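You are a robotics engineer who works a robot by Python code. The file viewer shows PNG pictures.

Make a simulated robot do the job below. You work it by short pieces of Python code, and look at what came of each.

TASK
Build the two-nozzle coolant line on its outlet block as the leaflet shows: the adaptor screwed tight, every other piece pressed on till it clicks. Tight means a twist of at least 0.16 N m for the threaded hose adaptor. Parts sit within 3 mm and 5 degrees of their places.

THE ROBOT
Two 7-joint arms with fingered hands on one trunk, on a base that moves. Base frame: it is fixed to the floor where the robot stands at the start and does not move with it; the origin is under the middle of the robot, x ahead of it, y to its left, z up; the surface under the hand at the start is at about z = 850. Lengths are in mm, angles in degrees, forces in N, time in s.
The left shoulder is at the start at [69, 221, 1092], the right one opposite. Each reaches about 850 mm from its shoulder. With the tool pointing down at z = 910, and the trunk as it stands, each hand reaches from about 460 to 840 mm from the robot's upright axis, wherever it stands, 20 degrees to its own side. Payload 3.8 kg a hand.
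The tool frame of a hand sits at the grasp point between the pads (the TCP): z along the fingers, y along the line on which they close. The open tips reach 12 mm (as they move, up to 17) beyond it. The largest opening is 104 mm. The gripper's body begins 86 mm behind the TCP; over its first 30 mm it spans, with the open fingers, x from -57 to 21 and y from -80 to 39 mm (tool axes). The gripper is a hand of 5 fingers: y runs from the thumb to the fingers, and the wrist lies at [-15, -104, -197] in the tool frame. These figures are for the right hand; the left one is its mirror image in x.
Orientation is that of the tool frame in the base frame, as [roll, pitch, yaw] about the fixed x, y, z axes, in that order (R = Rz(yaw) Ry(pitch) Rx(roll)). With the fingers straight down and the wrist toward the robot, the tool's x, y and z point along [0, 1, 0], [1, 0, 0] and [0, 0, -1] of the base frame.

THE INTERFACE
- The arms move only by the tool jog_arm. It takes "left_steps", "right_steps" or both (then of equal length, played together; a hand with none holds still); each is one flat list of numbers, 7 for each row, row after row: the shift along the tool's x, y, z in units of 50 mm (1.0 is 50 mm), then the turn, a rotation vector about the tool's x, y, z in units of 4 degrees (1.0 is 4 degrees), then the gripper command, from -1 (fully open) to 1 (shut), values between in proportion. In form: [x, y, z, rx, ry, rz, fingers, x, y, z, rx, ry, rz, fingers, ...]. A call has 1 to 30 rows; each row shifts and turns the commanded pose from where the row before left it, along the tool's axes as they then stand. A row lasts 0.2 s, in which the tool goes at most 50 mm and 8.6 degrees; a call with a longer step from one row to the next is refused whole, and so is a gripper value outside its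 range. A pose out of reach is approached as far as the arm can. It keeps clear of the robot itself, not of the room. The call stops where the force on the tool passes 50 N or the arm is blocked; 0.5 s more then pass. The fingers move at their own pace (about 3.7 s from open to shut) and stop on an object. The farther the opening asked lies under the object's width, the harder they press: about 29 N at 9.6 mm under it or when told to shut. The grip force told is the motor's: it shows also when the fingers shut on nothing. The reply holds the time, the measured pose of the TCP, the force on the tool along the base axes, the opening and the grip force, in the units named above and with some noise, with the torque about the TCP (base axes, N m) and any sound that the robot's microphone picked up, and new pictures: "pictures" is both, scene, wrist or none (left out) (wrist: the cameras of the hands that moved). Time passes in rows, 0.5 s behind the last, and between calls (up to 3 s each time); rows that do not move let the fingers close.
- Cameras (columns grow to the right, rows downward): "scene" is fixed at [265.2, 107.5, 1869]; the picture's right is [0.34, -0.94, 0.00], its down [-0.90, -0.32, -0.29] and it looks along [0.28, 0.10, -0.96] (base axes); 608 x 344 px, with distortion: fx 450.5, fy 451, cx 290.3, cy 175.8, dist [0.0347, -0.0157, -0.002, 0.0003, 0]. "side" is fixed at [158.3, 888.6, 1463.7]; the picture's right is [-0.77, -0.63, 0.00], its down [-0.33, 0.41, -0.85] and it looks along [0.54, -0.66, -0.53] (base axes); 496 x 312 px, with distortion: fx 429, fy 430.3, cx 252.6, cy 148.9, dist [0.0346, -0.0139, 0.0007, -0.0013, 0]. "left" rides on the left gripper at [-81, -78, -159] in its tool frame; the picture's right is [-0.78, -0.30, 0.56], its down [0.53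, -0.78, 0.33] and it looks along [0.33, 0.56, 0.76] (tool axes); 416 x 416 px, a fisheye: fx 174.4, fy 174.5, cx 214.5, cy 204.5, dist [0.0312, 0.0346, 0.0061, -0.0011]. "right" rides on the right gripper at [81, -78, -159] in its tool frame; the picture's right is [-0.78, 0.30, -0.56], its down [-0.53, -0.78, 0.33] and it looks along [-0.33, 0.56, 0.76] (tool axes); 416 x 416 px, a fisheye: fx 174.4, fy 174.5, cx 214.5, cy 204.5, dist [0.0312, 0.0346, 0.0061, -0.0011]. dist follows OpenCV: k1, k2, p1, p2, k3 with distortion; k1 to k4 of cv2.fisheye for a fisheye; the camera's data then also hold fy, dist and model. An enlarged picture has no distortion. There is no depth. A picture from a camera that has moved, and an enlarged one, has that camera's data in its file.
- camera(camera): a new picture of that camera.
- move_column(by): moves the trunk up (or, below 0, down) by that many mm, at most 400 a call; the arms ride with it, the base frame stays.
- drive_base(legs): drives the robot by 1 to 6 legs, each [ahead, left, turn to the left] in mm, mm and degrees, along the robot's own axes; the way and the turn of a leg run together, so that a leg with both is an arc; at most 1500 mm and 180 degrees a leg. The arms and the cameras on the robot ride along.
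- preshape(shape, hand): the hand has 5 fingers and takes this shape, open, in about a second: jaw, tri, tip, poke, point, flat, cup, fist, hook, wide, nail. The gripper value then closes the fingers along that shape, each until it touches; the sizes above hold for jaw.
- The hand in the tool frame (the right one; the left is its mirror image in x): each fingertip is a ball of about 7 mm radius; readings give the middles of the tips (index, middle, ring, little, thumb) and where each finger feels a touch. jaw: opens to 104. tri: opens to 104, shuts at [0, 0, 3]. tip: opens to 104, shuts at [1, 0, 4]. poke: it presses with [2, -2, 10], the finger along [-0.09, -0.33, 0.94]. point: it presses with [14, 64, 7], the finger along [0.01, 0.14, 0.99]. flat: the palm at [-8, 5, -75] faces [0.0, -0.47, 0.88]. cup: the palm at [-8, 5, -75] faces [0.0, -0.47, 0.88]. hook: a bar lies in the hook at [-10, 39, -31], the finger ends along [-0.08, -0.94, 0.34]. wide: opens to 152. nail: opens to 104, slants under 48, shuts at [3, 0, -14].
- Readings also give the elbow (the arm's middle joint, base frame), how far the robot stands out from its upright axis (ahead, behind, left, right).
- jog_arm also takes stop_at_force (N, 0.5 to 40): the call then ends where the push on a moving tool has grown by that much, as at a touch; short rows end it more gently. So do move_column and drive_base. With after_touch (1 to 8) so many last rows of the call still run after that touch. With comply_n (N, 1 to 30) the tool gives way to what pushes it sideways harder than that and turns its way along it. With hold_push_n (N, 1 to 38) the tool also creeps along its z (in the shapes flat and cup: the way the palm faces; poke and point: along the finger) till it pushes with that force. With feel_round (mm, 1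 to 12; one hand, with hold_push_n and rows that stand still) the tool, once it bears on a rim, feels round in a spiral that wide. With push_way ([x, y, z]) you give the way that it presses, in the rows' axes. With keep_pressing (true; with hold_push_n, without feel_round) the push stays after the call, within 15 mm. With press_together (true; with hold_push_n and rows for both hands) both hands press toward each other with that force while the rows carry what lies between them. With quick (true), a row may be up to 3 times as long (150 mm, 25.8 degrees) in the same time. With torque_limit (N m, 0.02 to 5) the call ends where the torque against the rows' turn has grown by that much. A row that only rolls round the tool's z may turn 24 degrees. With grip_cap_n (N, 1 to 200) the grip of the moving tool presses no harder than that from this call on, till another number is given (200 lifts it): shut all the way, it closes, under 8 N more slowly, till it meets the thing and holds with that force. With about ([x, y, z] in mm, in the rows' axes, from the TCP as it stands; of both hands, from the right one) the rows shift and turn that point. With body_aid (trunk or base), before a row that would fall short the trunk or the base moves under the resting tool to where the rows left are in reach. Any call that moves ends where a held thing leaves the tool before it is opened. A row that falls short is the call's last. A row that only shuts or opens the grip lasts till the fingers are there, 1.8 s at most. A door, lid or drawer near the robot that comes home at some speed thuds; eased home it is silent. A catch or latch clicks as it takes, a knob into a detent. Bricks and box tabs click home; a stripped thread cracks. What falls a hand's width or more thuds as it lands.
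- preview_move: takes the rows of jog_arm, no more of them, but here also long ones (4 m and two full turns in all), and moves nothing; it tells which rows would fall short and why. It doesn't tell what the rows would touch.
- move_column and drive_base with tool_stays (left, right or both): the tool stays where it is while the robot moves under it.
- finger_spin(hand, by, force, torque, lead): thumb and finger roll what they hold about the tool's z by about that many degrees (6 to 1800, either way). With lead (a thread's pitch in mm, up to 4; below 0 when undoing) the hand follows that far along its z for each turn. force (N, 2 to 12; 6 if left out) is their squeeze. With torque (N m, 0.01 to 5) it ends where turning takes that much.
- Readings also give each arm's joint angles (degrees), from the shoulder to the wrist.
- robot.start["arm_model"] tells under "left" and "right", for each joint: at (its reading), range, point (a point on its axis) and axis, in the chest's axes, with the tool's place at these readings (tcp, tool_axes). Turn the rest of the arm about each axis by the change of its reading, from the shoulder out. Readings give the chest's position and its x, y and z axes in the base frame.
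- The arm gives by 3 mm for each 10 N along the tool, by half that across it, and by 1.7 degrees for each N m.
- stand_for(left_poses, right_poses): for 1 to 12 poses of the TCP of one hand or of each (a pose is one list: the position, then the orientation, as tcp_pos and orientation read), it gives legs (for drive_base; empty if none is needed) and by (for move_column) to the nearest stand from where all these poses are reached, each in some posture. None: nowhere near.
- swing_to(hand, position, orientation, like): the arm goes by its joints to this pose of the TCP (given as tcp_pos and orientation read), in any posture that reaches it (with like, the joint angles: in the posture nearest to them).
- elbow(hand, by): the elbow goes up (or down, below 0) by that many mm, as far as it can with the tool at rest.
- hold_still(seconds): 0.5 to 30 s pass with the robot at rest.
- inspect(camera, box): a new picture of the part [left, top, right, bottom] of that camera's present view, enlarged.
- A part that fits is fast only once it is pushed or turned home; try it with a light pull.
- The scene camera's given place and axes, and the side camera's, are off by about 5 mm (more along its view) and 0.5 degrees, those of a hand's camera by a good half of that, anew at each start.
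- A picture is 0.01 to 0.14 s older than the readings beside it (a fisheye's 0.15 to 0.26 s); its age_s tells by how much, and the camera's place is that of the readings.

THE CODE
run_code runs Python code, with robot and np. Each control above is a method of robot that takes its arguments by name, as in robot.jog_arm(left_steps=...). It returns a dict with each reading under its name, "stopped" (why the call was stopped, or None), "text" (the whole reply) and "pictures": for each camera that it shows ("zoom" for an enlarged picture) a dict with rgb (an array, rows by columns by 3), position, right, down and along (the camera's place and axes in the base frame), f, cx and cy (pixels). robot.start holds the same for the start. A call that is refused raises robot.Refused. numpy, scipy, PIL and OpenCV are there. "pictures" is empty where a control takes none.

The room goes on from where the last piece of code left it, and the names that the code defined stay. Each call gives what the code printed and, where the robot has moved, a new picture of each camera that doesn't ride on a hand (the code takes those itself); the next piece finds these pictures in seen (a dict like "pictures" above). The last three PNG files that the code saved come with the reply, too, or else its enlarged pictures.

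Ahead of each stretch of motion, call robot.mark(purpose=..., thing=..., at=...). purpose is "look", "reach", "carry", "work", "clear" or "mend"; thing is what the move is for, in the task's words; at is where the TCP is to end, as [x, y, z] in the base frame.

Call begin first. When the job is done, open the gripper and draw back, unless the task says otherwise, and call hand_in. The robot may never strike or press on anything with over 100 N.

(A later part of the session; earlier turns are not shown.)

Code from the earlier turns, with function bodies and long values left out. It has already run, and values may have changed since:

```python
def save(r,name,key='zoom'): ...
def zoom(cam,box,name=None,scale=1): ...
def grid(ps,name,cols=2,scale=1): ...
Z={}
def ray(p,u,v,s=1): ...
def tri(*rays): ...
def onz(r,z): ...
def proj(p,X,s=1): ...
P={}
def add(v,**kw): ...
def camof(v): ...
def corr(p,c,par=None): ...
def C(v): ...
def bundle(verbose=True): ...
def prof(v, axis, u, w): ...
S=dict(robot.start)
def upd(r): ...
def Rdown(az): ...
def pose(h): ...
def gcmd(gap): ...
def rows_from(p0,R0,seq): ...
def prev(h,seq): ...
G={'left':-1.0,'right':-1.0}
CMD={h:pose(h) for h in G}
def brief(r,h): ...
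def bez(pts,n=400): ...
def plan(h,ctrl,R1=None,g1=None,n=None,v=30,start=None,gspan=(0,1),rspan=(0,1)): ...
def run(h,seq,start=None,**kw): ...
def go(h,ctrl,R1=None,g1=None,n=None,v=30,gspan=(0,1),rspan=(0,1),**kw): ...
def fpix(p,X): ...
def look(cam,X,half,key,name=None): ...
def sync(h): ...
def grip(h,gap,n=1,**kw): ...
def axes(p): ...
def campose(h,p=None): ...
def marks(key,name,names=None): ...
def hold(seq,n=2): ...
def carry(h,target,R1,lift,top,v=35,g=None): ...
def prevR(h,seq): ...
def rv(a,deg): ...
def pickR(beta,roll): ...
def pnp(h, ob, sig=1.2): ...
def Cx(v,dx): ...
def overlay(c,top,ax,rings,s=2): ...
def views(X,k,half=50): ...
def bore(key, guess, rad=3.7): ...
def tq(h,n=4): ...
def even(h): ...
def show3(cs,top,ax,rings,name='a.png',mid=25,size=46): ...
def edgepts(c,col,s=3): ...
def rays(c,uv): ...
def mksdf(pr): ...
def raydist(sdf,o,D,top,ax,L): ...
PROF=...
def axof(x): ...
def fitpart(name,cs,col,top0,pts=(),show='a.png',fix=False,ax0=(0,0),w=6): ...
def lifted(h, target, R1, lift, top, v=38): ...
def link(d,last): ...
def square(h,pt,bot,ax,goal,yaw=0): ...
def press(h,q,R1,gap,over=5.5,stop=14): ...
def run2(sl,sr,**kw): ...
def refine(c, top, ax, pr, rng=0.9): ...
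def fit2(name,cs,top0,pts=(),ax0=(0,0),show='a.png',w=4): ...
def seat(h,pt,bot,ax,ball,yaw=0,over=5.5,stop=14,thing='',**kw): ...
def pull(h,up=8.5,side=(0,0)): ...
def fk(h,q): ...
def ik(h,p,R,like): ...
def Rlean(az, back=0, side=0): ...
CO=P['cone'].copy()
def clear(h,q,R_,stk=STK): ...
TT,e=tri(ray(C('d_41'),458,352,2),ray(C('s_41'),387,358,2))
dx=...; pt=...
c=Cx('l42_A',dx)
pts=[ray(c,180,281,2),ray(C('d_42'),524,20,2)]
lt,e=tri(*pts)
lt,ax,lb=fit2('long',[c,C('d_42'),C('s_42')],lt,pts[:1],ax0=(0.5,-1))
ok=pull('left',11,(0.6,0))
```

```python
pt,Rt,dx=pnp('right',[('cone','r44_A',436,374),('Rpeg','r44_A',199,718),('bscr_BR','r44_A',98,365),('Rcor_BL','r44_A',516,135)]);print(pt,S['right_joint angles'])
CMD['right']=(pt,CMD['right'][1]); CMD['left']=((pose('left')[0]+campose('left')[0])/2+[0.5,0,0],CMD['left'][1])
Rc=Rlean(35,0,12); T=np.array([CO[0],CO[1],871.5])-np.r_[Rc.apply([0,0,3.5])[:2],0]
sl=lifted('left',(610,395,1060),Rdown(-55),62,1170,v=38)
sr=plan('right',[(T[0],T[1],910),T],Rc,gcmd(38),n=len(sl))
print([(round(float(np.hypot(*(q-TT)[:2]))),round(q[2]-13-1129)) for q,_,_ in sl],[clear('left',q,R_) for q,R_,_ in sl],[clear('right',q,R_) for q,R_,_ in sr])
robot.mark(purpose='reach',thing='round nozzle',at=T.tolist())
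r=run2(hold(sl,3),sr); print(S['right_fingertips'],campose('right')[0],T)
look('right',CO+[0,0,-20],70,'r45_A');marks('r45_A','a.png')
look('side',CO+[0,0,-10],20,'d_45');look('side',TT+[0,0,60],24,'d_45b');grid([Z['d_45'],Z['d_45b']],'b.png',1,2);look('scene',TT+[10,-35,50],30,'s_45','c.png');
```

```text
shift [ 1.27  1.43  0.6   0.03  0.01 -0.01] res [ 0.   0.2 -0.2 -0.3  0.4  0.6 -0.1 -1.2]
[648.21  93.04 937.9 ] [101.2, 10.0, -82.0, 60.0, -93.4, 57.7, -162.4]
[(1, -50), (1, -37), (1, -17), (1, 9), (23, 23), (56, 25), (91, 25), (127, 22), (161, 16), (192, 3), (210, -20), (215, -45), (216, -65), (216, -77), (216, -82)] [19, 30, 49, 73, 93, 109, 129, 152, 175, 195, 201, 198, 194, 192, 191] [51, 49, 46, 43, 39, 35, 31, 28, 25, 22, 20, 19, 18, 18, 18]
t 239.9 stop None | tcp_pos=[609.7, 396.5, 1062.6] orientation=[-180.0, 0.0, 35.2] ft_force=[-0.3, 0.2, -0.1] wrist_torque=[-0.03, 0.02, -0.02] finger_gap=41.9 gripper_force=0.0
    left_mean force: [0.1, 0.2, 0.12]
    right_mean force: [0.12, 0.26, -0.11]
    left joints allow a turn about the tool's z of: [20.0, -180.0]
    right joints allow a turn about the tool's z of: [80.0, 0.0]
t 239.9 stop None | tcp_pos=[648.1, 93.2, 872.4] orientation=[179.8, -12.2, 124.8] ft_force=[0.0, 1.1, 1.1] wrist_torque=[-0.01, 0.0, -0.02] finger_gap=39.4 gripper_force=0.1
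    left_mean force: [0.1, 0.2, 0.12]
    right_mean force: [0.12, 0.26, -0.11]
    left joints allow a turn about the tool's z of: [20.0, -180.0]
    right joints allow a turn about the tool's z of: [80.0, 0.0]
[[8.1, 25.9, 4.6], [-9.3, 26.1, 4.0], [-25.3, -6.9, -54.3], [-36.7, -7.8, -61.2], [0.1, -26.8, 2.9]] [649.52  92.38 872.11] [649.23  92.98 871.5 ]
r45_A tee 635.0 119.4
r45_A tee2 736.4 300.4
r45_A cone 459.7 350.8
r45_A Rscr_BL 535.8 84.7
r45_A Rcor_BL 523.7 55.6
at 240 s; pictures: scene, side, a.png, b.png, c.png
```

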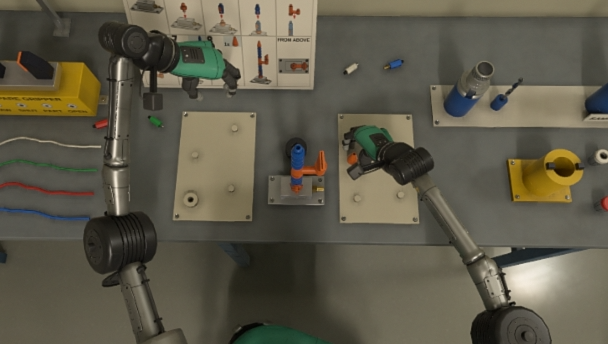

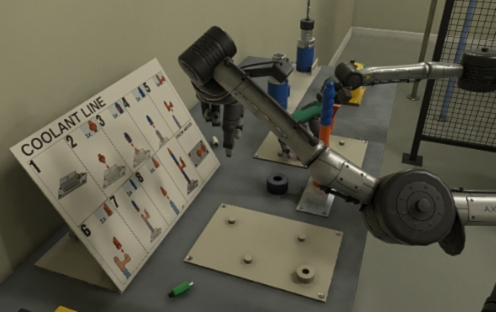

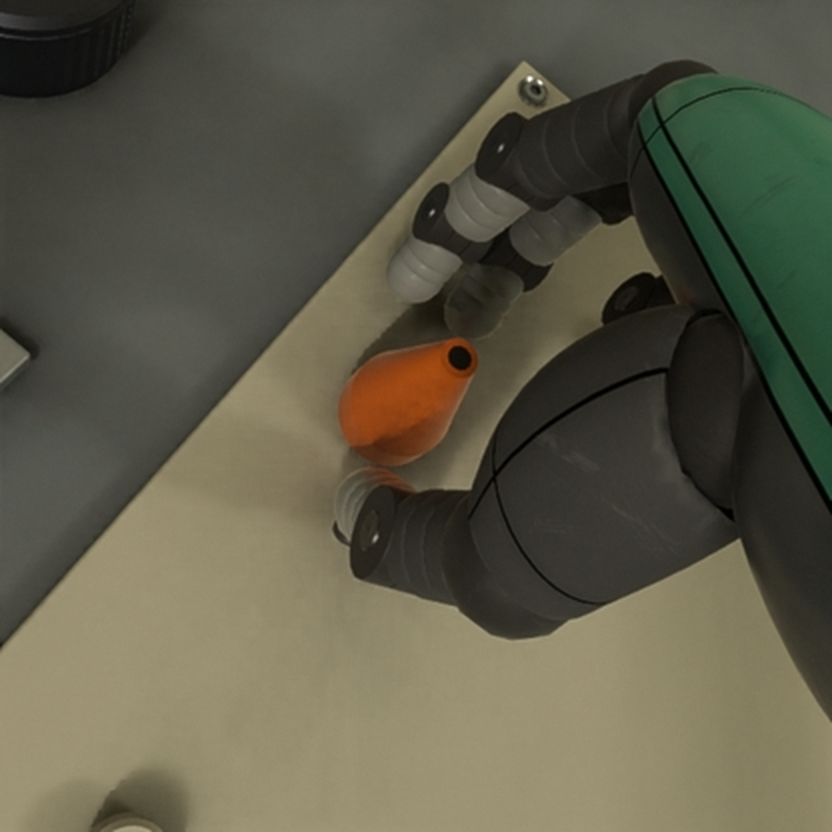

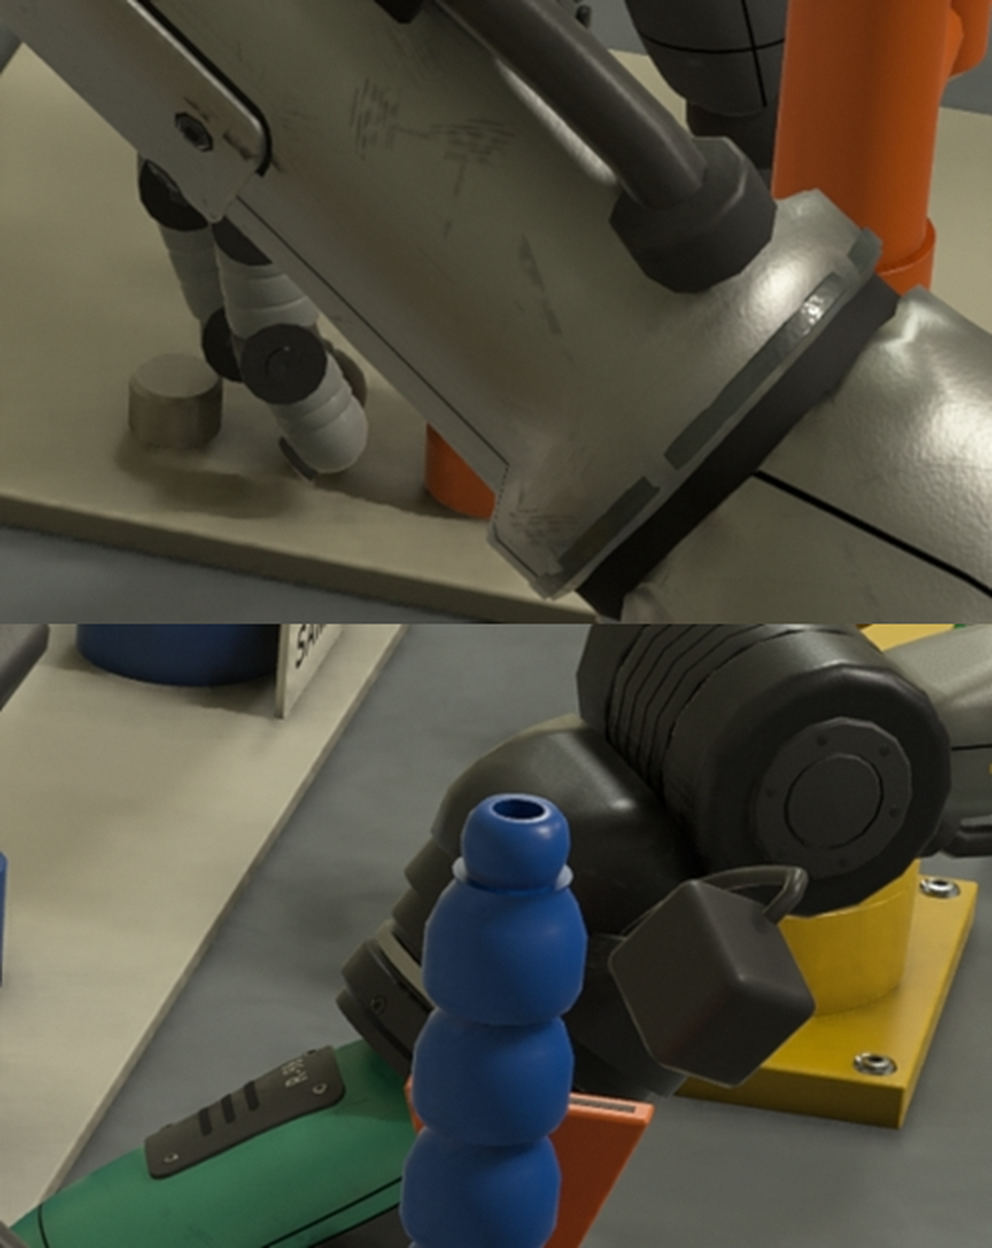

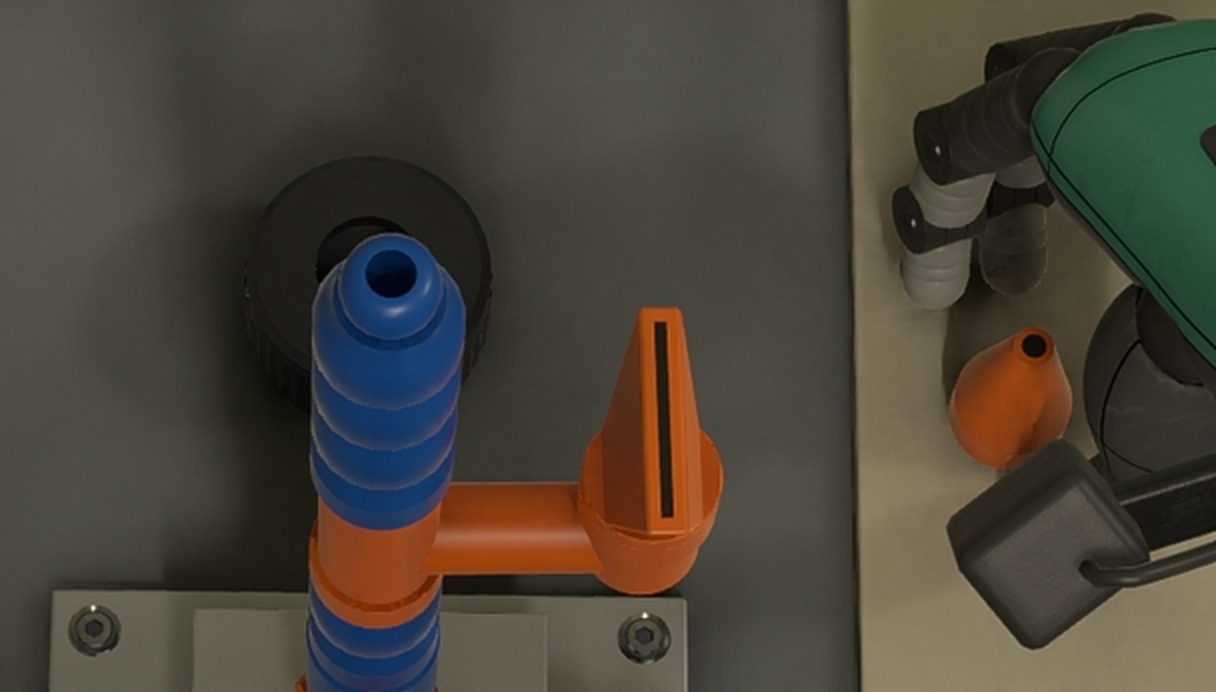

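```python
LT,e=tri(ray(C('d_45b'),519,809-624,2),ray(C('s_45'),391,273,2)); print(LT,e,LT-TT); P['l_top']=LT
pt,Rt,dx=pnp('right',[('cone','r45_A',460,358),('Rscr_BL','r45_A',535,90),('Rcor_BL','r45_A',524,61)]);print(pt)
CMD['right']=(pt,Rc); Rc=Rlean(35,0,6.5); T=np.array([CO[0],CO[1],870.3])-np.r_[Rc.apply([0,0,3.5])[:2],0]
seq=plan('right',[T],Rc,gcmd(30),n=2)+[(T,Rc,1.0)]*3
r=run('right',seq,grip_cap_n=10); print(S['right_fingertips'])
look('right',CO+[0,0,-20],50,'r46_A','a.png');look('scene',CO+[0,0,-20],16,'s_46','b.png');
```

```text
[ 534.52  192.22 1129.55] [0.1, 0.1] [-0.04 -0.21 80.29]
shift [0.24 1.11 1.02 0.01 0.   0.  ] res [-0.2  0.   0.7 -0.1 -0.4 -0.3]
[649.76  93.48 873.13]
t 242.5 stop None | tcp_pos=[648.1, 94.7, 869.3] orientation=[180.0, -6.3, 124.9] ft_force=[-0.9, 0.4, 1.8] wrist_torque=[0.02, 0.03, 0.01] finger_gap=16.4 gripper_force=8.7
    left_mean force: [0.03, -0.16, 0.01]
    right_mean force: [-0.06, 0.03, 0.69]
    right_touch: [[6.8, 11.2, 4.7], [-5.5, 11.6, 4.2], -, -, [-0.1, -11.7, 3.7]]
    right joints allow a turn about the tool's z of: [70.0, 0.0]
[[8.4, 15.2, 4.4], [-9.1, 15.1, 4.6], [-25.0, -7.0, -63.0], [-36.0, -6.9, -69.2], [0.9, -15.9, 3.0]]
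at 243 s; pictures: scene, side, a.png, b.png
```

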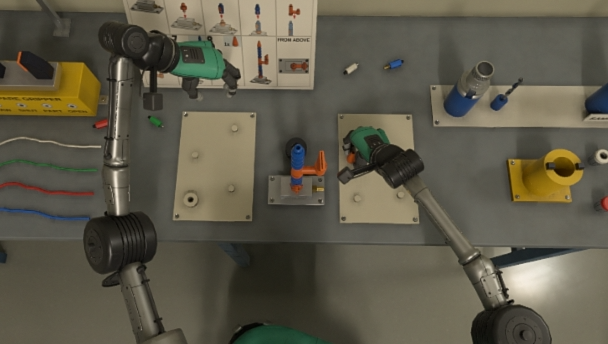

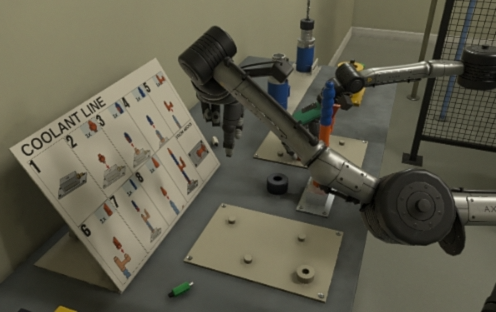

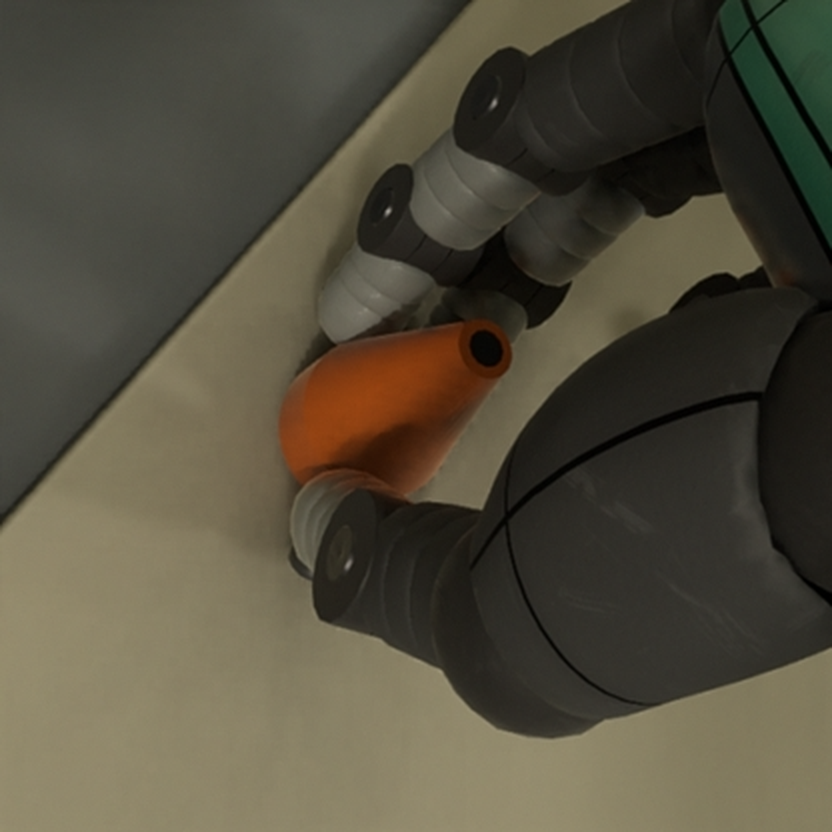

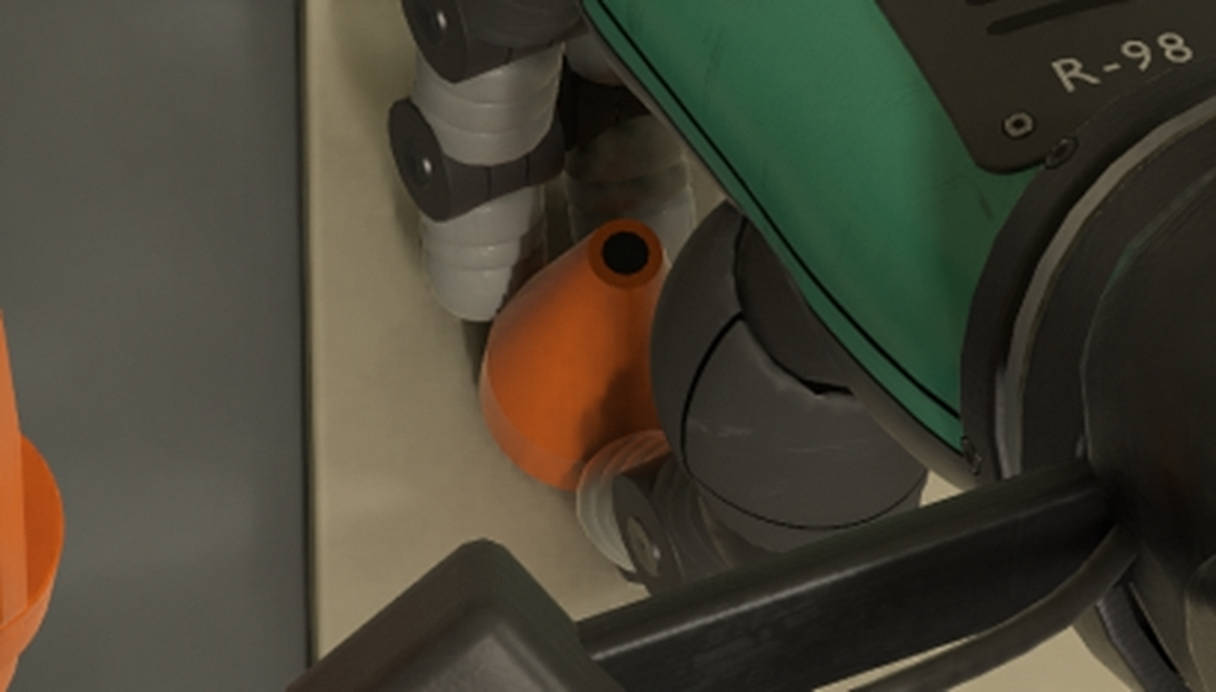

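```python
Rc2=Rlean(24,0,6.5); T2=np.array([LT[0],LT[1],1150.5])-np.r_[Rc2.apply([0,0.5,3.5])[:2],0]
robot.mark(purpose='carry',thing='round nozzle',at=T2.tolist())
p,R=CMD['right']
r=run('right',[(p+[0,0,z],R,1.0) for z in (3,10,18,22)]); print(S['right_fingertips'])
look('right',CO+[0,0,2],50,'r47_A','a.png')
if even('right') and not r['stopped'] and r['right_finger_gap']>14.5:
    seq=hold(lifted('right',T2,Rc2,225,1188,v=36),3)
    print([(round(float(np.hypot(*(q-LT)[:2]))),round(q[2]-16-1129)) for q,_,_ in seq],[clear('right',q,R_) for q,R_,_ in seq])
    pv=robot.preview_move(right_steps=rows_from(*CMD['right'],seq))['text']; print(pv)
    if pv.startswith('every'):
        r=run('right',seq); print(S['right_fingertips'],campose('right')[0],T2)
        look('right',LT+[0,0,-20],72,'r48_A');marks('r48_A','a.png',['blk_FL','blk_FR','blk_BL','blk_BR','bscr_FL','bscr_FR','bscr_BL','bscr_BR','fl1','fl2','Rscr_FL','Lscr_FR','Lscr_BR','Rscr_FR','Lpeg','Rpeg'])
        look('side',LT+[0,0,18],22,'d_48','b.png');look('left',LT+[0,0,18],30,'l48_A','c.png')
```

```text
t 243.8 stop None | tcp_pos=[648.9, 92.8, 891.6] orientation=[180.0, -6.3, 124.9] ft_force=[-0.7, 0.1, 0.2] wrist_torque=[0.01, 0.03, 0.01] finger_gap=16.5 gripper_force=9.7
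    right_touch: [[7.0, 11.4, 4.7], [-6.5, 11.7, 4.1], -, -, [0.4, -11.1, 3.7]]
    right joints allow a turn about the tool's z of: [70.0, 0.0]
[[8.4, 15.2, 4.4], [-8.7, 16.0, 2.4], [-25.3, -4.1, -66.4], [-37.1, -4.8, -69.8], [0.9, -15.9, 3.0]]
[(151, -249), (151, -239), (151, -223), (151, -202), (151, -177), (151, -148), (151, -117), (151, -84), (151, -49), (151, -14), (143, 19), (115, 35), (84, 39), (55, 40), (30, 38), (10, 31), (1, 19), (1, 9), (1, 6), (1, 6), (1, 6), (1, 6)] [8, 13, 24, 40, 53, 63, 81, 105, 130, 145, 157, 148, 132, 119, 109, 99, 86, 76, 73, 73, 73, 73]
every row is in reach
right fingertips at the last pose, as now bent (base frame): [[544.0, 207.0, 1147.0], [551.0, 190.0, 1146.0], [542.0, 160.0, 1213.0], [547.0, 149.0, 1216.0], [519.0, 186.0, 1147.0]]
t 248.4 stop None | tcp_pos=[535.0, 191.4, 1150.1] orientation=[-179.7, -6.9, 114.1] ft_force=[-0.5, 0.9, -1.3] wrist_torque=[-0.05, 0.0, -0.02] finger_gap=16.7 gripper_force=10.2
    left_mean force: [-0.06, 0.04, -0.15]
    right_mean force: [0.05, 0.14, -0.36]
    right_touch: [[5.9, 11.4, 5.0], [-7.0, 11.1, 3.9], -, -, [0.6, -11.6, 2.3]]
    right joints allow a turn about the tool's z of: [30.0, -30.0]
[[7.8, 14.5, 4.7], [-8.7, 16.0, 2.4], [-25.3, -4.1, -66.4], [-37.1, -4.8, -69.8], [0.9, -15.9, 3.0]] [ 534.56  190.54 1149.9 ] [ 534.23  191.65 1150.5 ]
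r48_A blk_FL 179.2 474.6
r48_A blk_BL 232.9 391.8
r48_A blk_BR 353.5 460.6
r48_A blk_FR 309.1 544.5
r48_A bscr_BL 192.0 373.4
r48_A bscr_FL 127.1 467.9
r48_A bscr_FR 327.4 574.5
r48_A Lscr_BR 271.0 102.6
r48_A Rpeg 474.3 637.2
r48_A Rscr_FL 378.7 705.5
r48_A bscr_BR 375.9 478.4
r48_A fl1 526.0 422.2
r48_A fl2 488.6 521.3
at 248 s; pictures: scene, side, a.png, b.png, c.png
```

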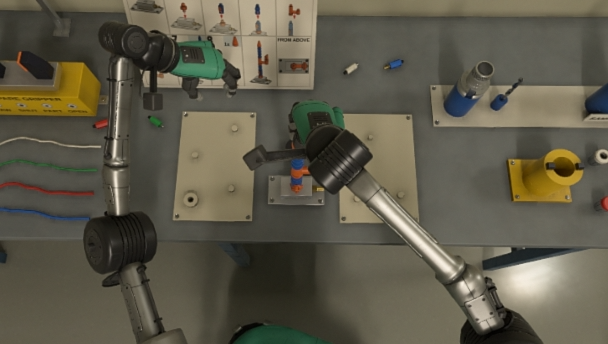

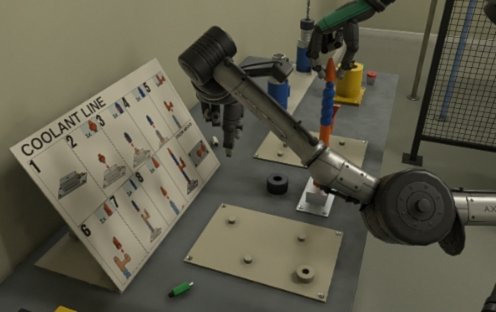

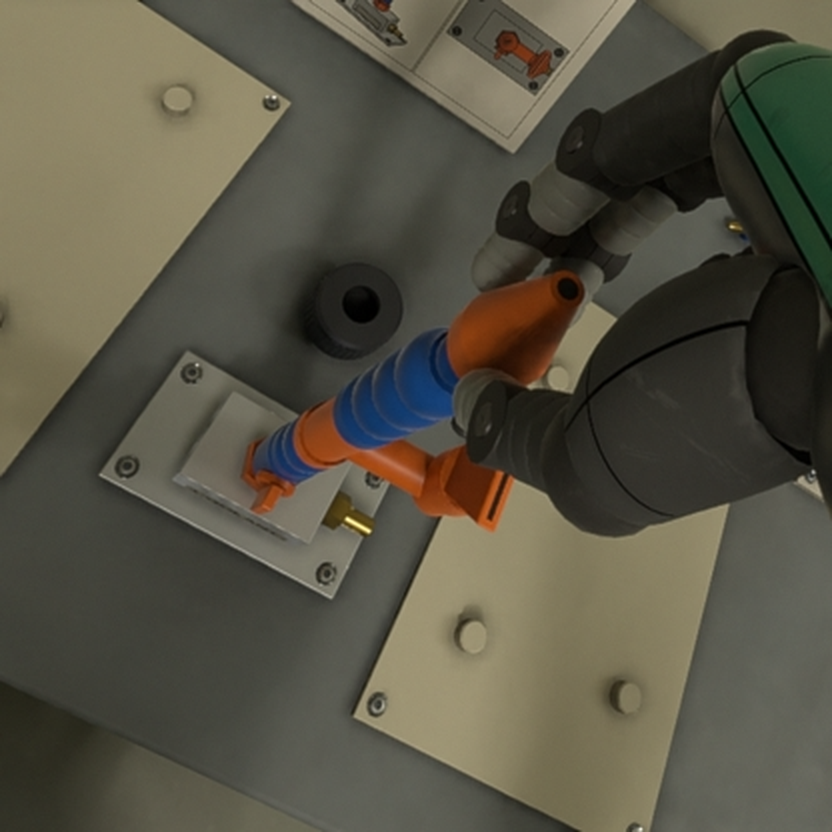

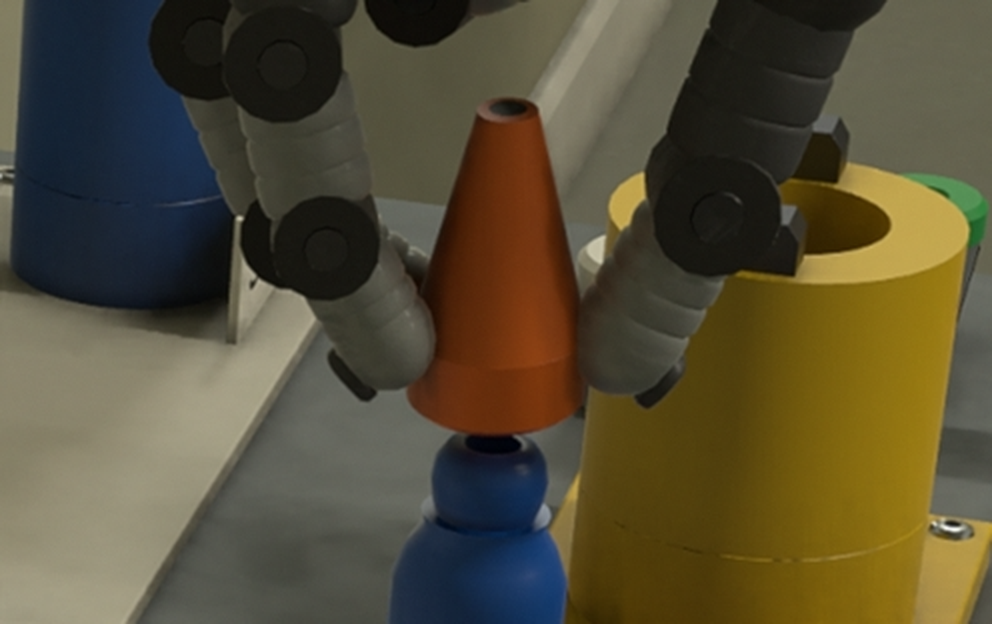

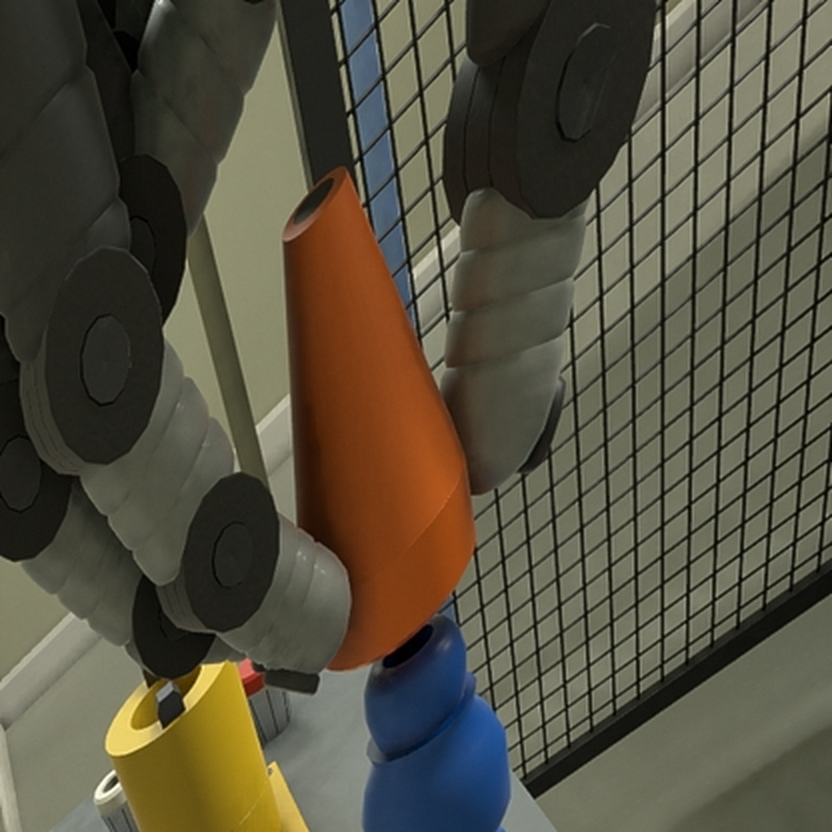

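```python
pt,Rt,dx=pnp('right',[('blk_FL','r48_A',179,474),('blk_BL','r48_A',233,391),('blk_FR','r48_A',308,543),('bscr_BL','r48_A',192,372),('bscr_FL','r48_A',127,466),('bscr_FR','r48_A',327,573),('Rscr_FL','r48_A',377,704),('Lscr_BR','r48_A',271,102),('Rpeg','r48_A',473,636),('fl2','r48_A',489,520)]);print(pt)
c=Cx('r48_A',dx); pts=[ray(c,568,289,2),ray(C('d_48'),508,108,2)]; ct,e=tri(*pts); print(ct-LT,e,proj(C('d_48'),LT,2))
PROF['cone']=[(0,4.2),(16,8.1),(32.3,12),(41.2,12),(41.8,11.6)]
ct,ax,cb=fit2('cone',[c,C('d_48')],ct,pts,ax0=(3,0)); print(ct-LT,cb-LT)
```

```text
shift [-0.34 -0.27  0.23 -0.01  0.02 -0.04] res [-0.  -0.7 -0.4 -0.3  0.7  0.3 -0.3  0.3 -0.1  0.7 -0.1  0.3  1.2  0.2 -0.2 -0.2  0.7  0.1 -1.  -0.3]
[ 534.22  190.26 1150.13]
[ 1.72  1.72 47.65] [0.1, 0.1] [493.51 441.94]
cone top [ 536.29  193.96 1177.06] lean x,y [0.98 4.48] bottom [ 535.58  190.71 1135.39]
[ 1.77  1.75 47.5 ] [ 1.05 -1.51  5.84]
at 248 s; pictures: a.png
```

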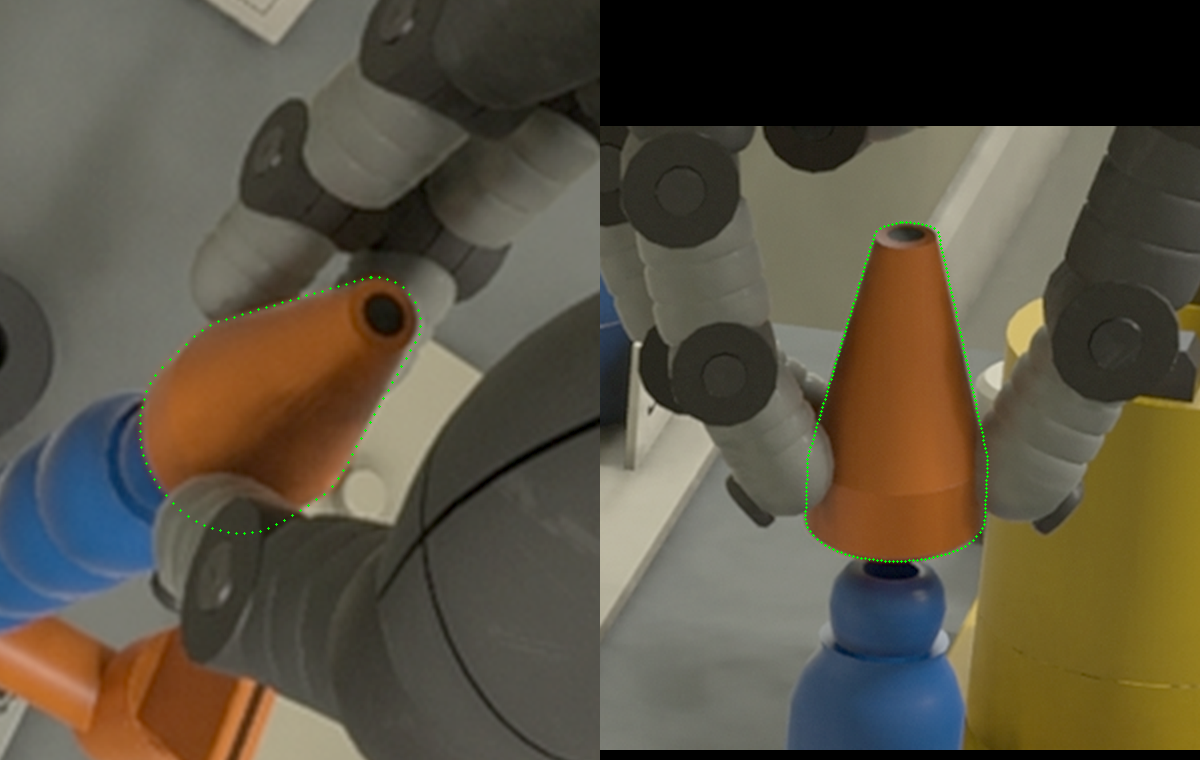

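```python
r=seat('right',pt,cb,ax,LT,0,over=6.5,stop=18,thing='round nozzle',grip_cap_n=12); print(S['right_fingertips'],campose('right')[0])
look('right',LT+[0,0,-20],72,'r49_A','a.png')
look('side',LT+[0,0,8],22,'d_49','b.png');look('left',LT+[0,0,8],30,'l49_A','c.png'); print(proj(C('d_49'),LT+[0,0,31.5],2))
```

```text
t 252.0 stop None | tcp_pos=[531.8, 192.7, 1135.7] orientation=[176.7, -10.5, 114.4] ft_force=[0.3, 0.0, 14.4] wrist_torque=[0.07, -0.02, 0.02] finger_gap=18.0 gripper_force=11.6
    right_touch: [[7.2, 10.5, 3.9], [-5.6, 11.0, 2.6], -, -, [0.1, -11.4, 4.0]]
    right joints allow a turn about the tool's z of: [50.0, -30.0]
[[9.7, 14.9, 3.7], [-8.7, 16.0, 2.4], [-25.3, -4.1, -66.4], [-37.1, -4.8, -69.8], [0.9, -15.9, 3.0]] [ 531.91  190.83 1135.26]
[515.22 152.59]
at 252 s; pictures: scene, side, a.png, b.png, c.png
```

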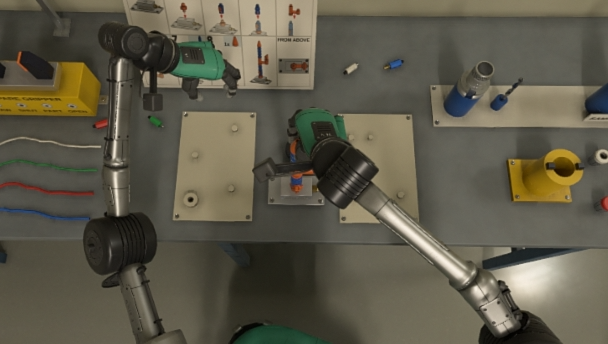

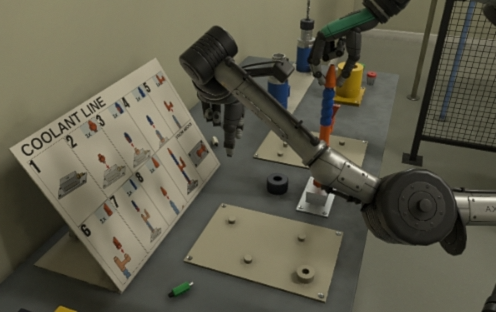

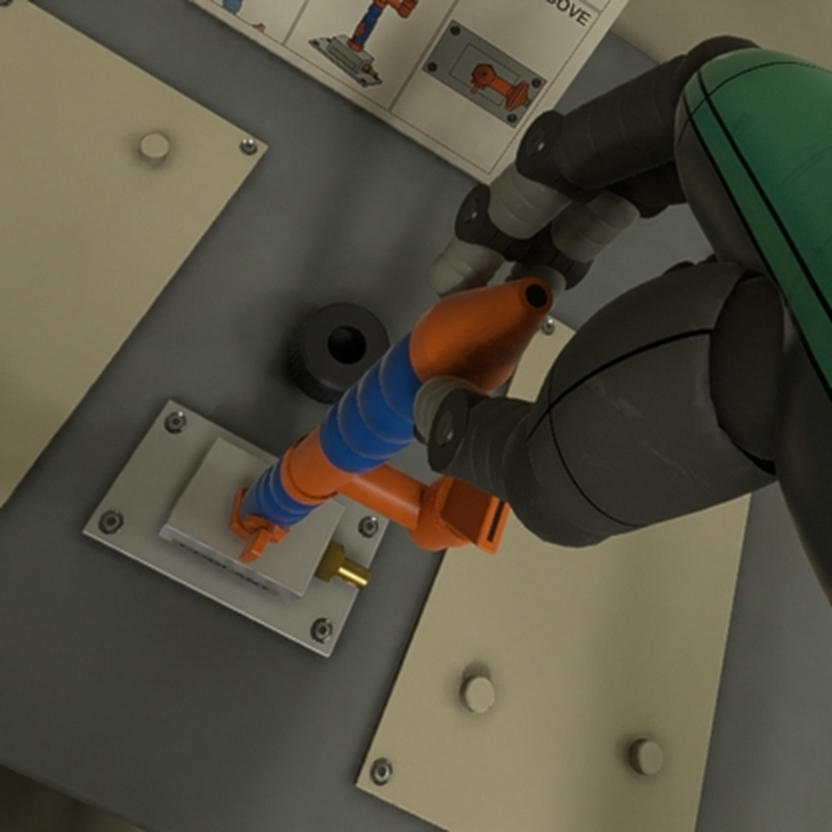

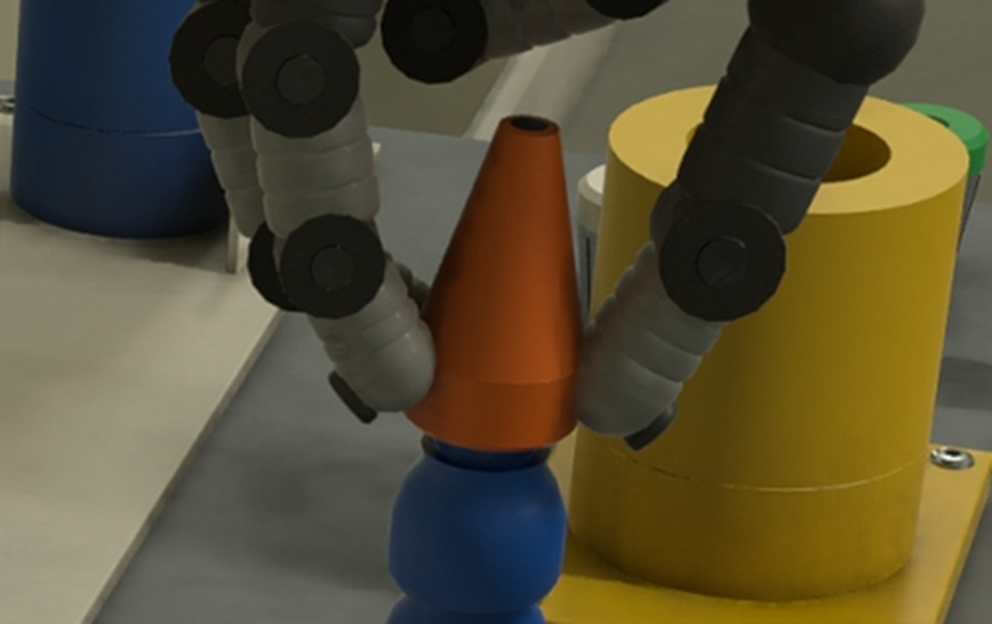

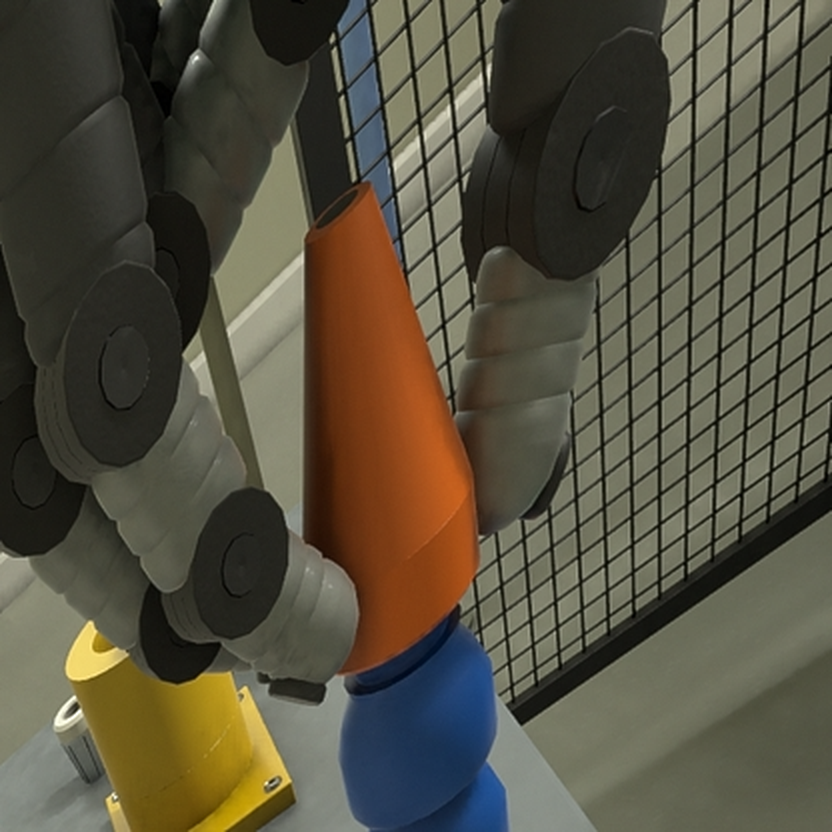

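```python
p,R=CMD['right']; R1=rv([-0.35,0.94,0],1.2)*R
r=run('right',hold([(p-[0,0,z],R1,G['right']) for z in (1,2,3,4,5,6,7)],1),stop_at_force=13,grip_cap_n=15); print(S['right_fingertips'],campose('right')[0])
look('right',LT+[0,0,-20],72,'r50_A','a.png')
look('side',LT+[0,0,8],22,'d_50','b.png');look('left',LT+[0,0,8],30,'l50_A','c.png'); print(proj(C('d_50'),LT+[0,0,31.5],2))
```

```text
t 253.9 stop None | tcp_pos=[531.3, 191.5, 1130.4] orientation=[177.5, -10.3, 114.3] ft_force=[0.6, -0.1, 17.3] wrist_torque=[0.0, 0.01, 0.02] finger_gap=17.6 gripper_force=15.0
    right_touch: [[7.1, 10.9, 3.3], [-6.0, 11.6, 2.8], -, -, [0.1, -11.0, 3.2]]
    right joints allow a turn about the tool's z of: [50.0, -30.0]
    heard: snap
[[9.7, 14.9, 3.7], [-8.7, 16.0, 2.4], [-25.3, -4.1, -66.4], [-37.1, -4.8, -69.8], [0.2, -14.9, 1.3]] [ 531.51  190.02 1130.45]
[515.22 152.59]
at 254 s; pictures: scene, side, a.png, b.png, c.png
```

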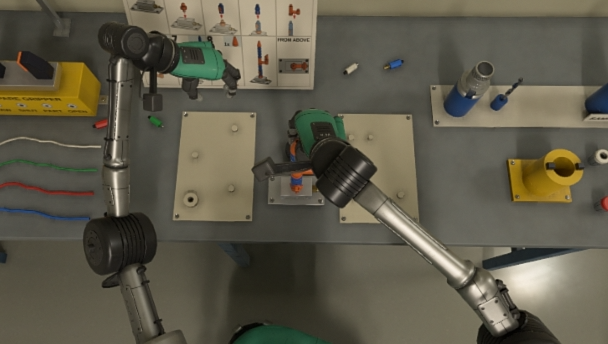

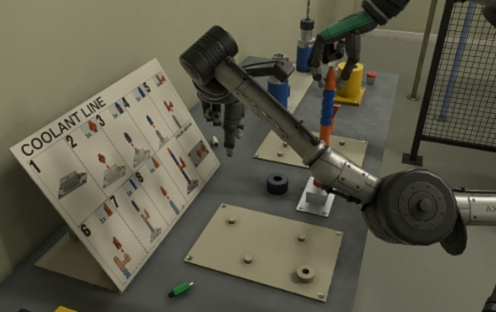

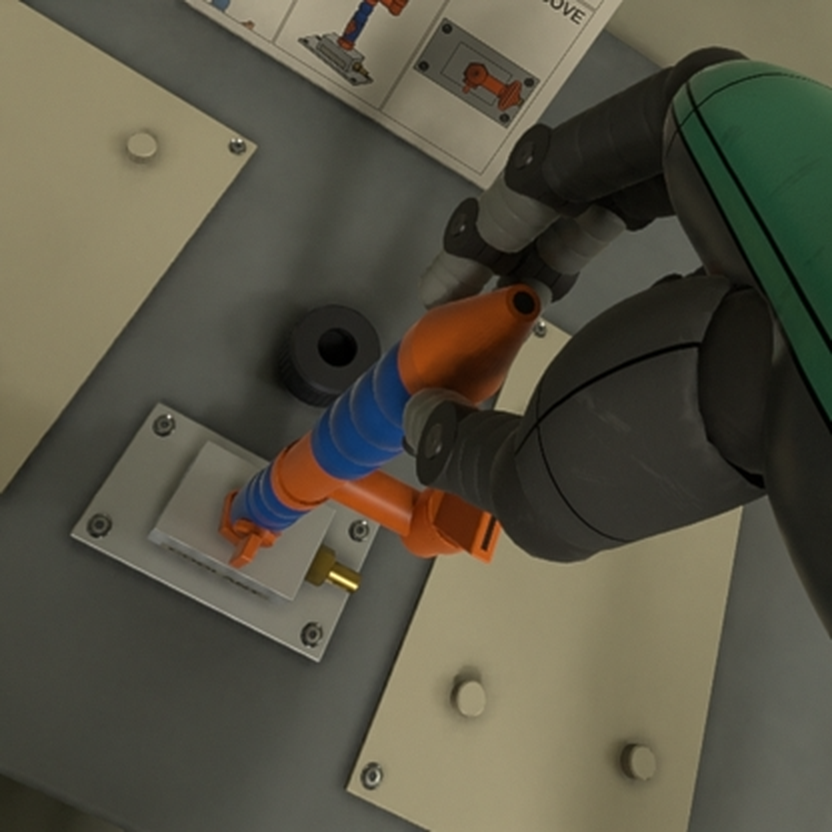

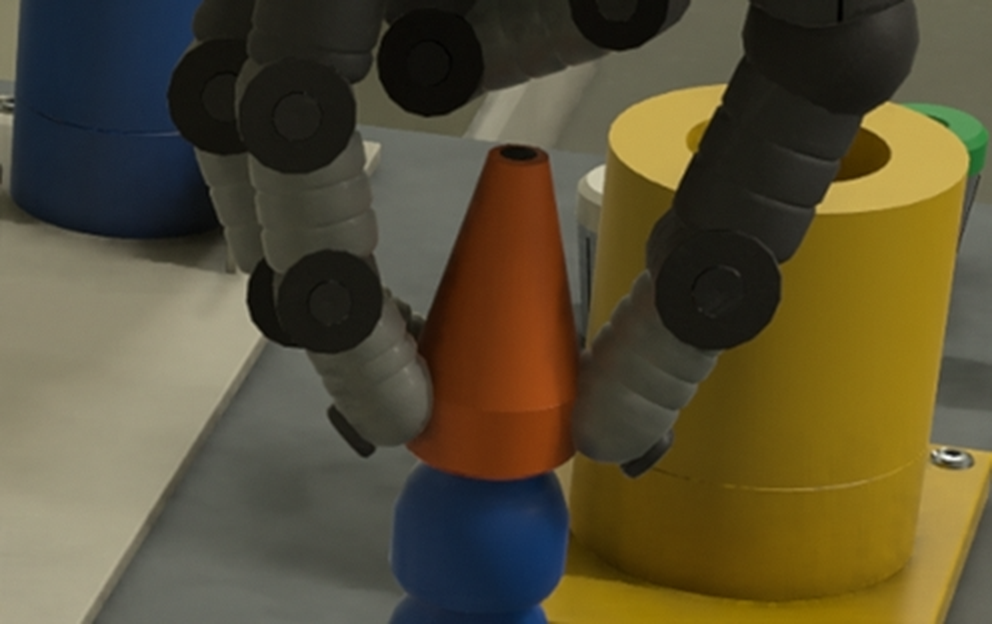

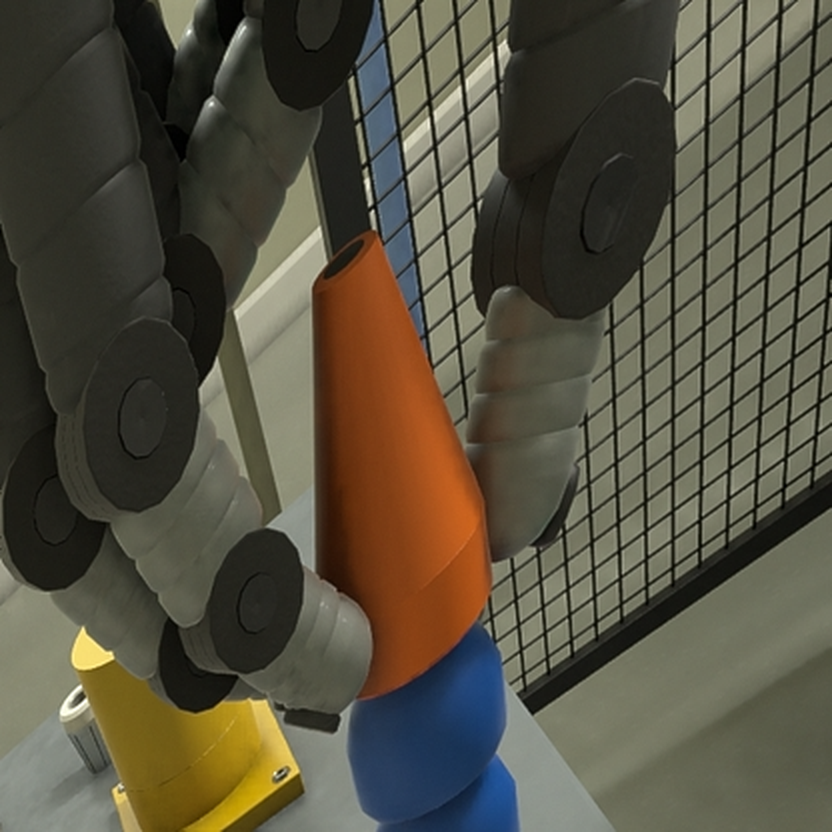

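```python
r=None; p,R=CMD['right']
r=run('right',hold([(p+np.array([0.4,0.2,15.])*f,R,G['right']) for f in (0.3,0.6,0.85,1)],2))
look('side',LT+[0,0,8],22,'d_51','b.png')
if r['right_mean force'][2]<-1.5:
    robot.mark(purpose='clear',thing='round nozzle',at=[560,-10,1160])
    r=grip('right',44)
    CMD['right']=((pose('right')[0]+campose('right')[0])/2,CMD['right'][1])
    seq=hold(lifted('right',(560,-10,1160),Rdown(15),50,1205,v=38),2)
    pv=robot.preview_move(right_steps=rows_from(*CMD['right'],seq))['text']; print(pv,[(round(float(np.hypot(*(q-LT)[:2]))),round(q[2]-13-1161)) for q,_,_ in seq])
    if pv.startswith('every') and r['right_finger_gap']>40:
        r=run('right',seq)
        look('scene',TT+[0,-10,0],36,'s_52','a.png');look('side',TT+[0,0,40],48,'d_52','b.png');look('left',TT+[0,0,-25],105,'l52_A','c.png')
```

```text
t 255.5 stop None | tcp_pos=[532.9, 193.0, 1134.8] orientation=[178.6, -10.2, 114.1] ft_force=[-0.2, -1.5, -4.8] wrist_torque=[-0.02, -0.02, -0.06] finger_gap=16.2 gripper_force=14.3
    left_mean force: [0.09, -0.19, -0.11]
    right_mean force: [-0.36, -1.2, -4.47]
    right_touch: [[6.6, 10.8, 3.9], [-5.6, 11.1, 3.5], -, -, [-0.2, -10.7, 2.7]]
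    right joints allow a turn about the tool's z of: [50.0, -30.0]
t 257.8 stop None | tcp_pos=[532.7, 193.1, 1135.0] orientation=[178.6, -10.2, 114.1] ft_force=[-0.5, 0.3, -0.6] wrist_torque=[-0.01, 0.0, 0.02] finger_gap=43.1 gripper_force=0.1
    left_mean force: [0.09, -0.07, -0.08]
    right_mean force: [-0.03, -0.15, -0.86]
    right joints allow a turn about the tool's z of: [50.0, -30.0]
every row is in reach
right fingertips at the last pose, as now bent (base frame): [[586.0, 6.0, 1157.0], [590.0, -11.0, 1157.0], [559.0, -35.0, 1217.0], [562.0, -47.0, 1223.0], [531.0, -17.0, 1158.0]] [(2, -34), (2, -18), (2, 5), (16, 25), (49, 28), (84, 29), (120, 28), (153, 26), (182, 20), (201, 7), (204, -8), (204, -14), (204, -14), (204, -14)]
t 260.8 stop None | tcp_pos=[558.3, -9.9, 1160.2] orientation=[-179.9, -0.2, 105.2] ft_force=[-0.1, -0.1, 0.1] wrist_torque=[0.01, -0.01, 0.0] finger_gap=43.2 gripper_force=0.1
    left_mean force: [-0.53, 0.06, 0.58]
    right_mean force: [0.15, 0.32, 0.03]
    right joints allow a turn about the tool's z of: [90.0, -30.0]
at 261 s; pictures: scene, side, a.png, b.png, c.png
```

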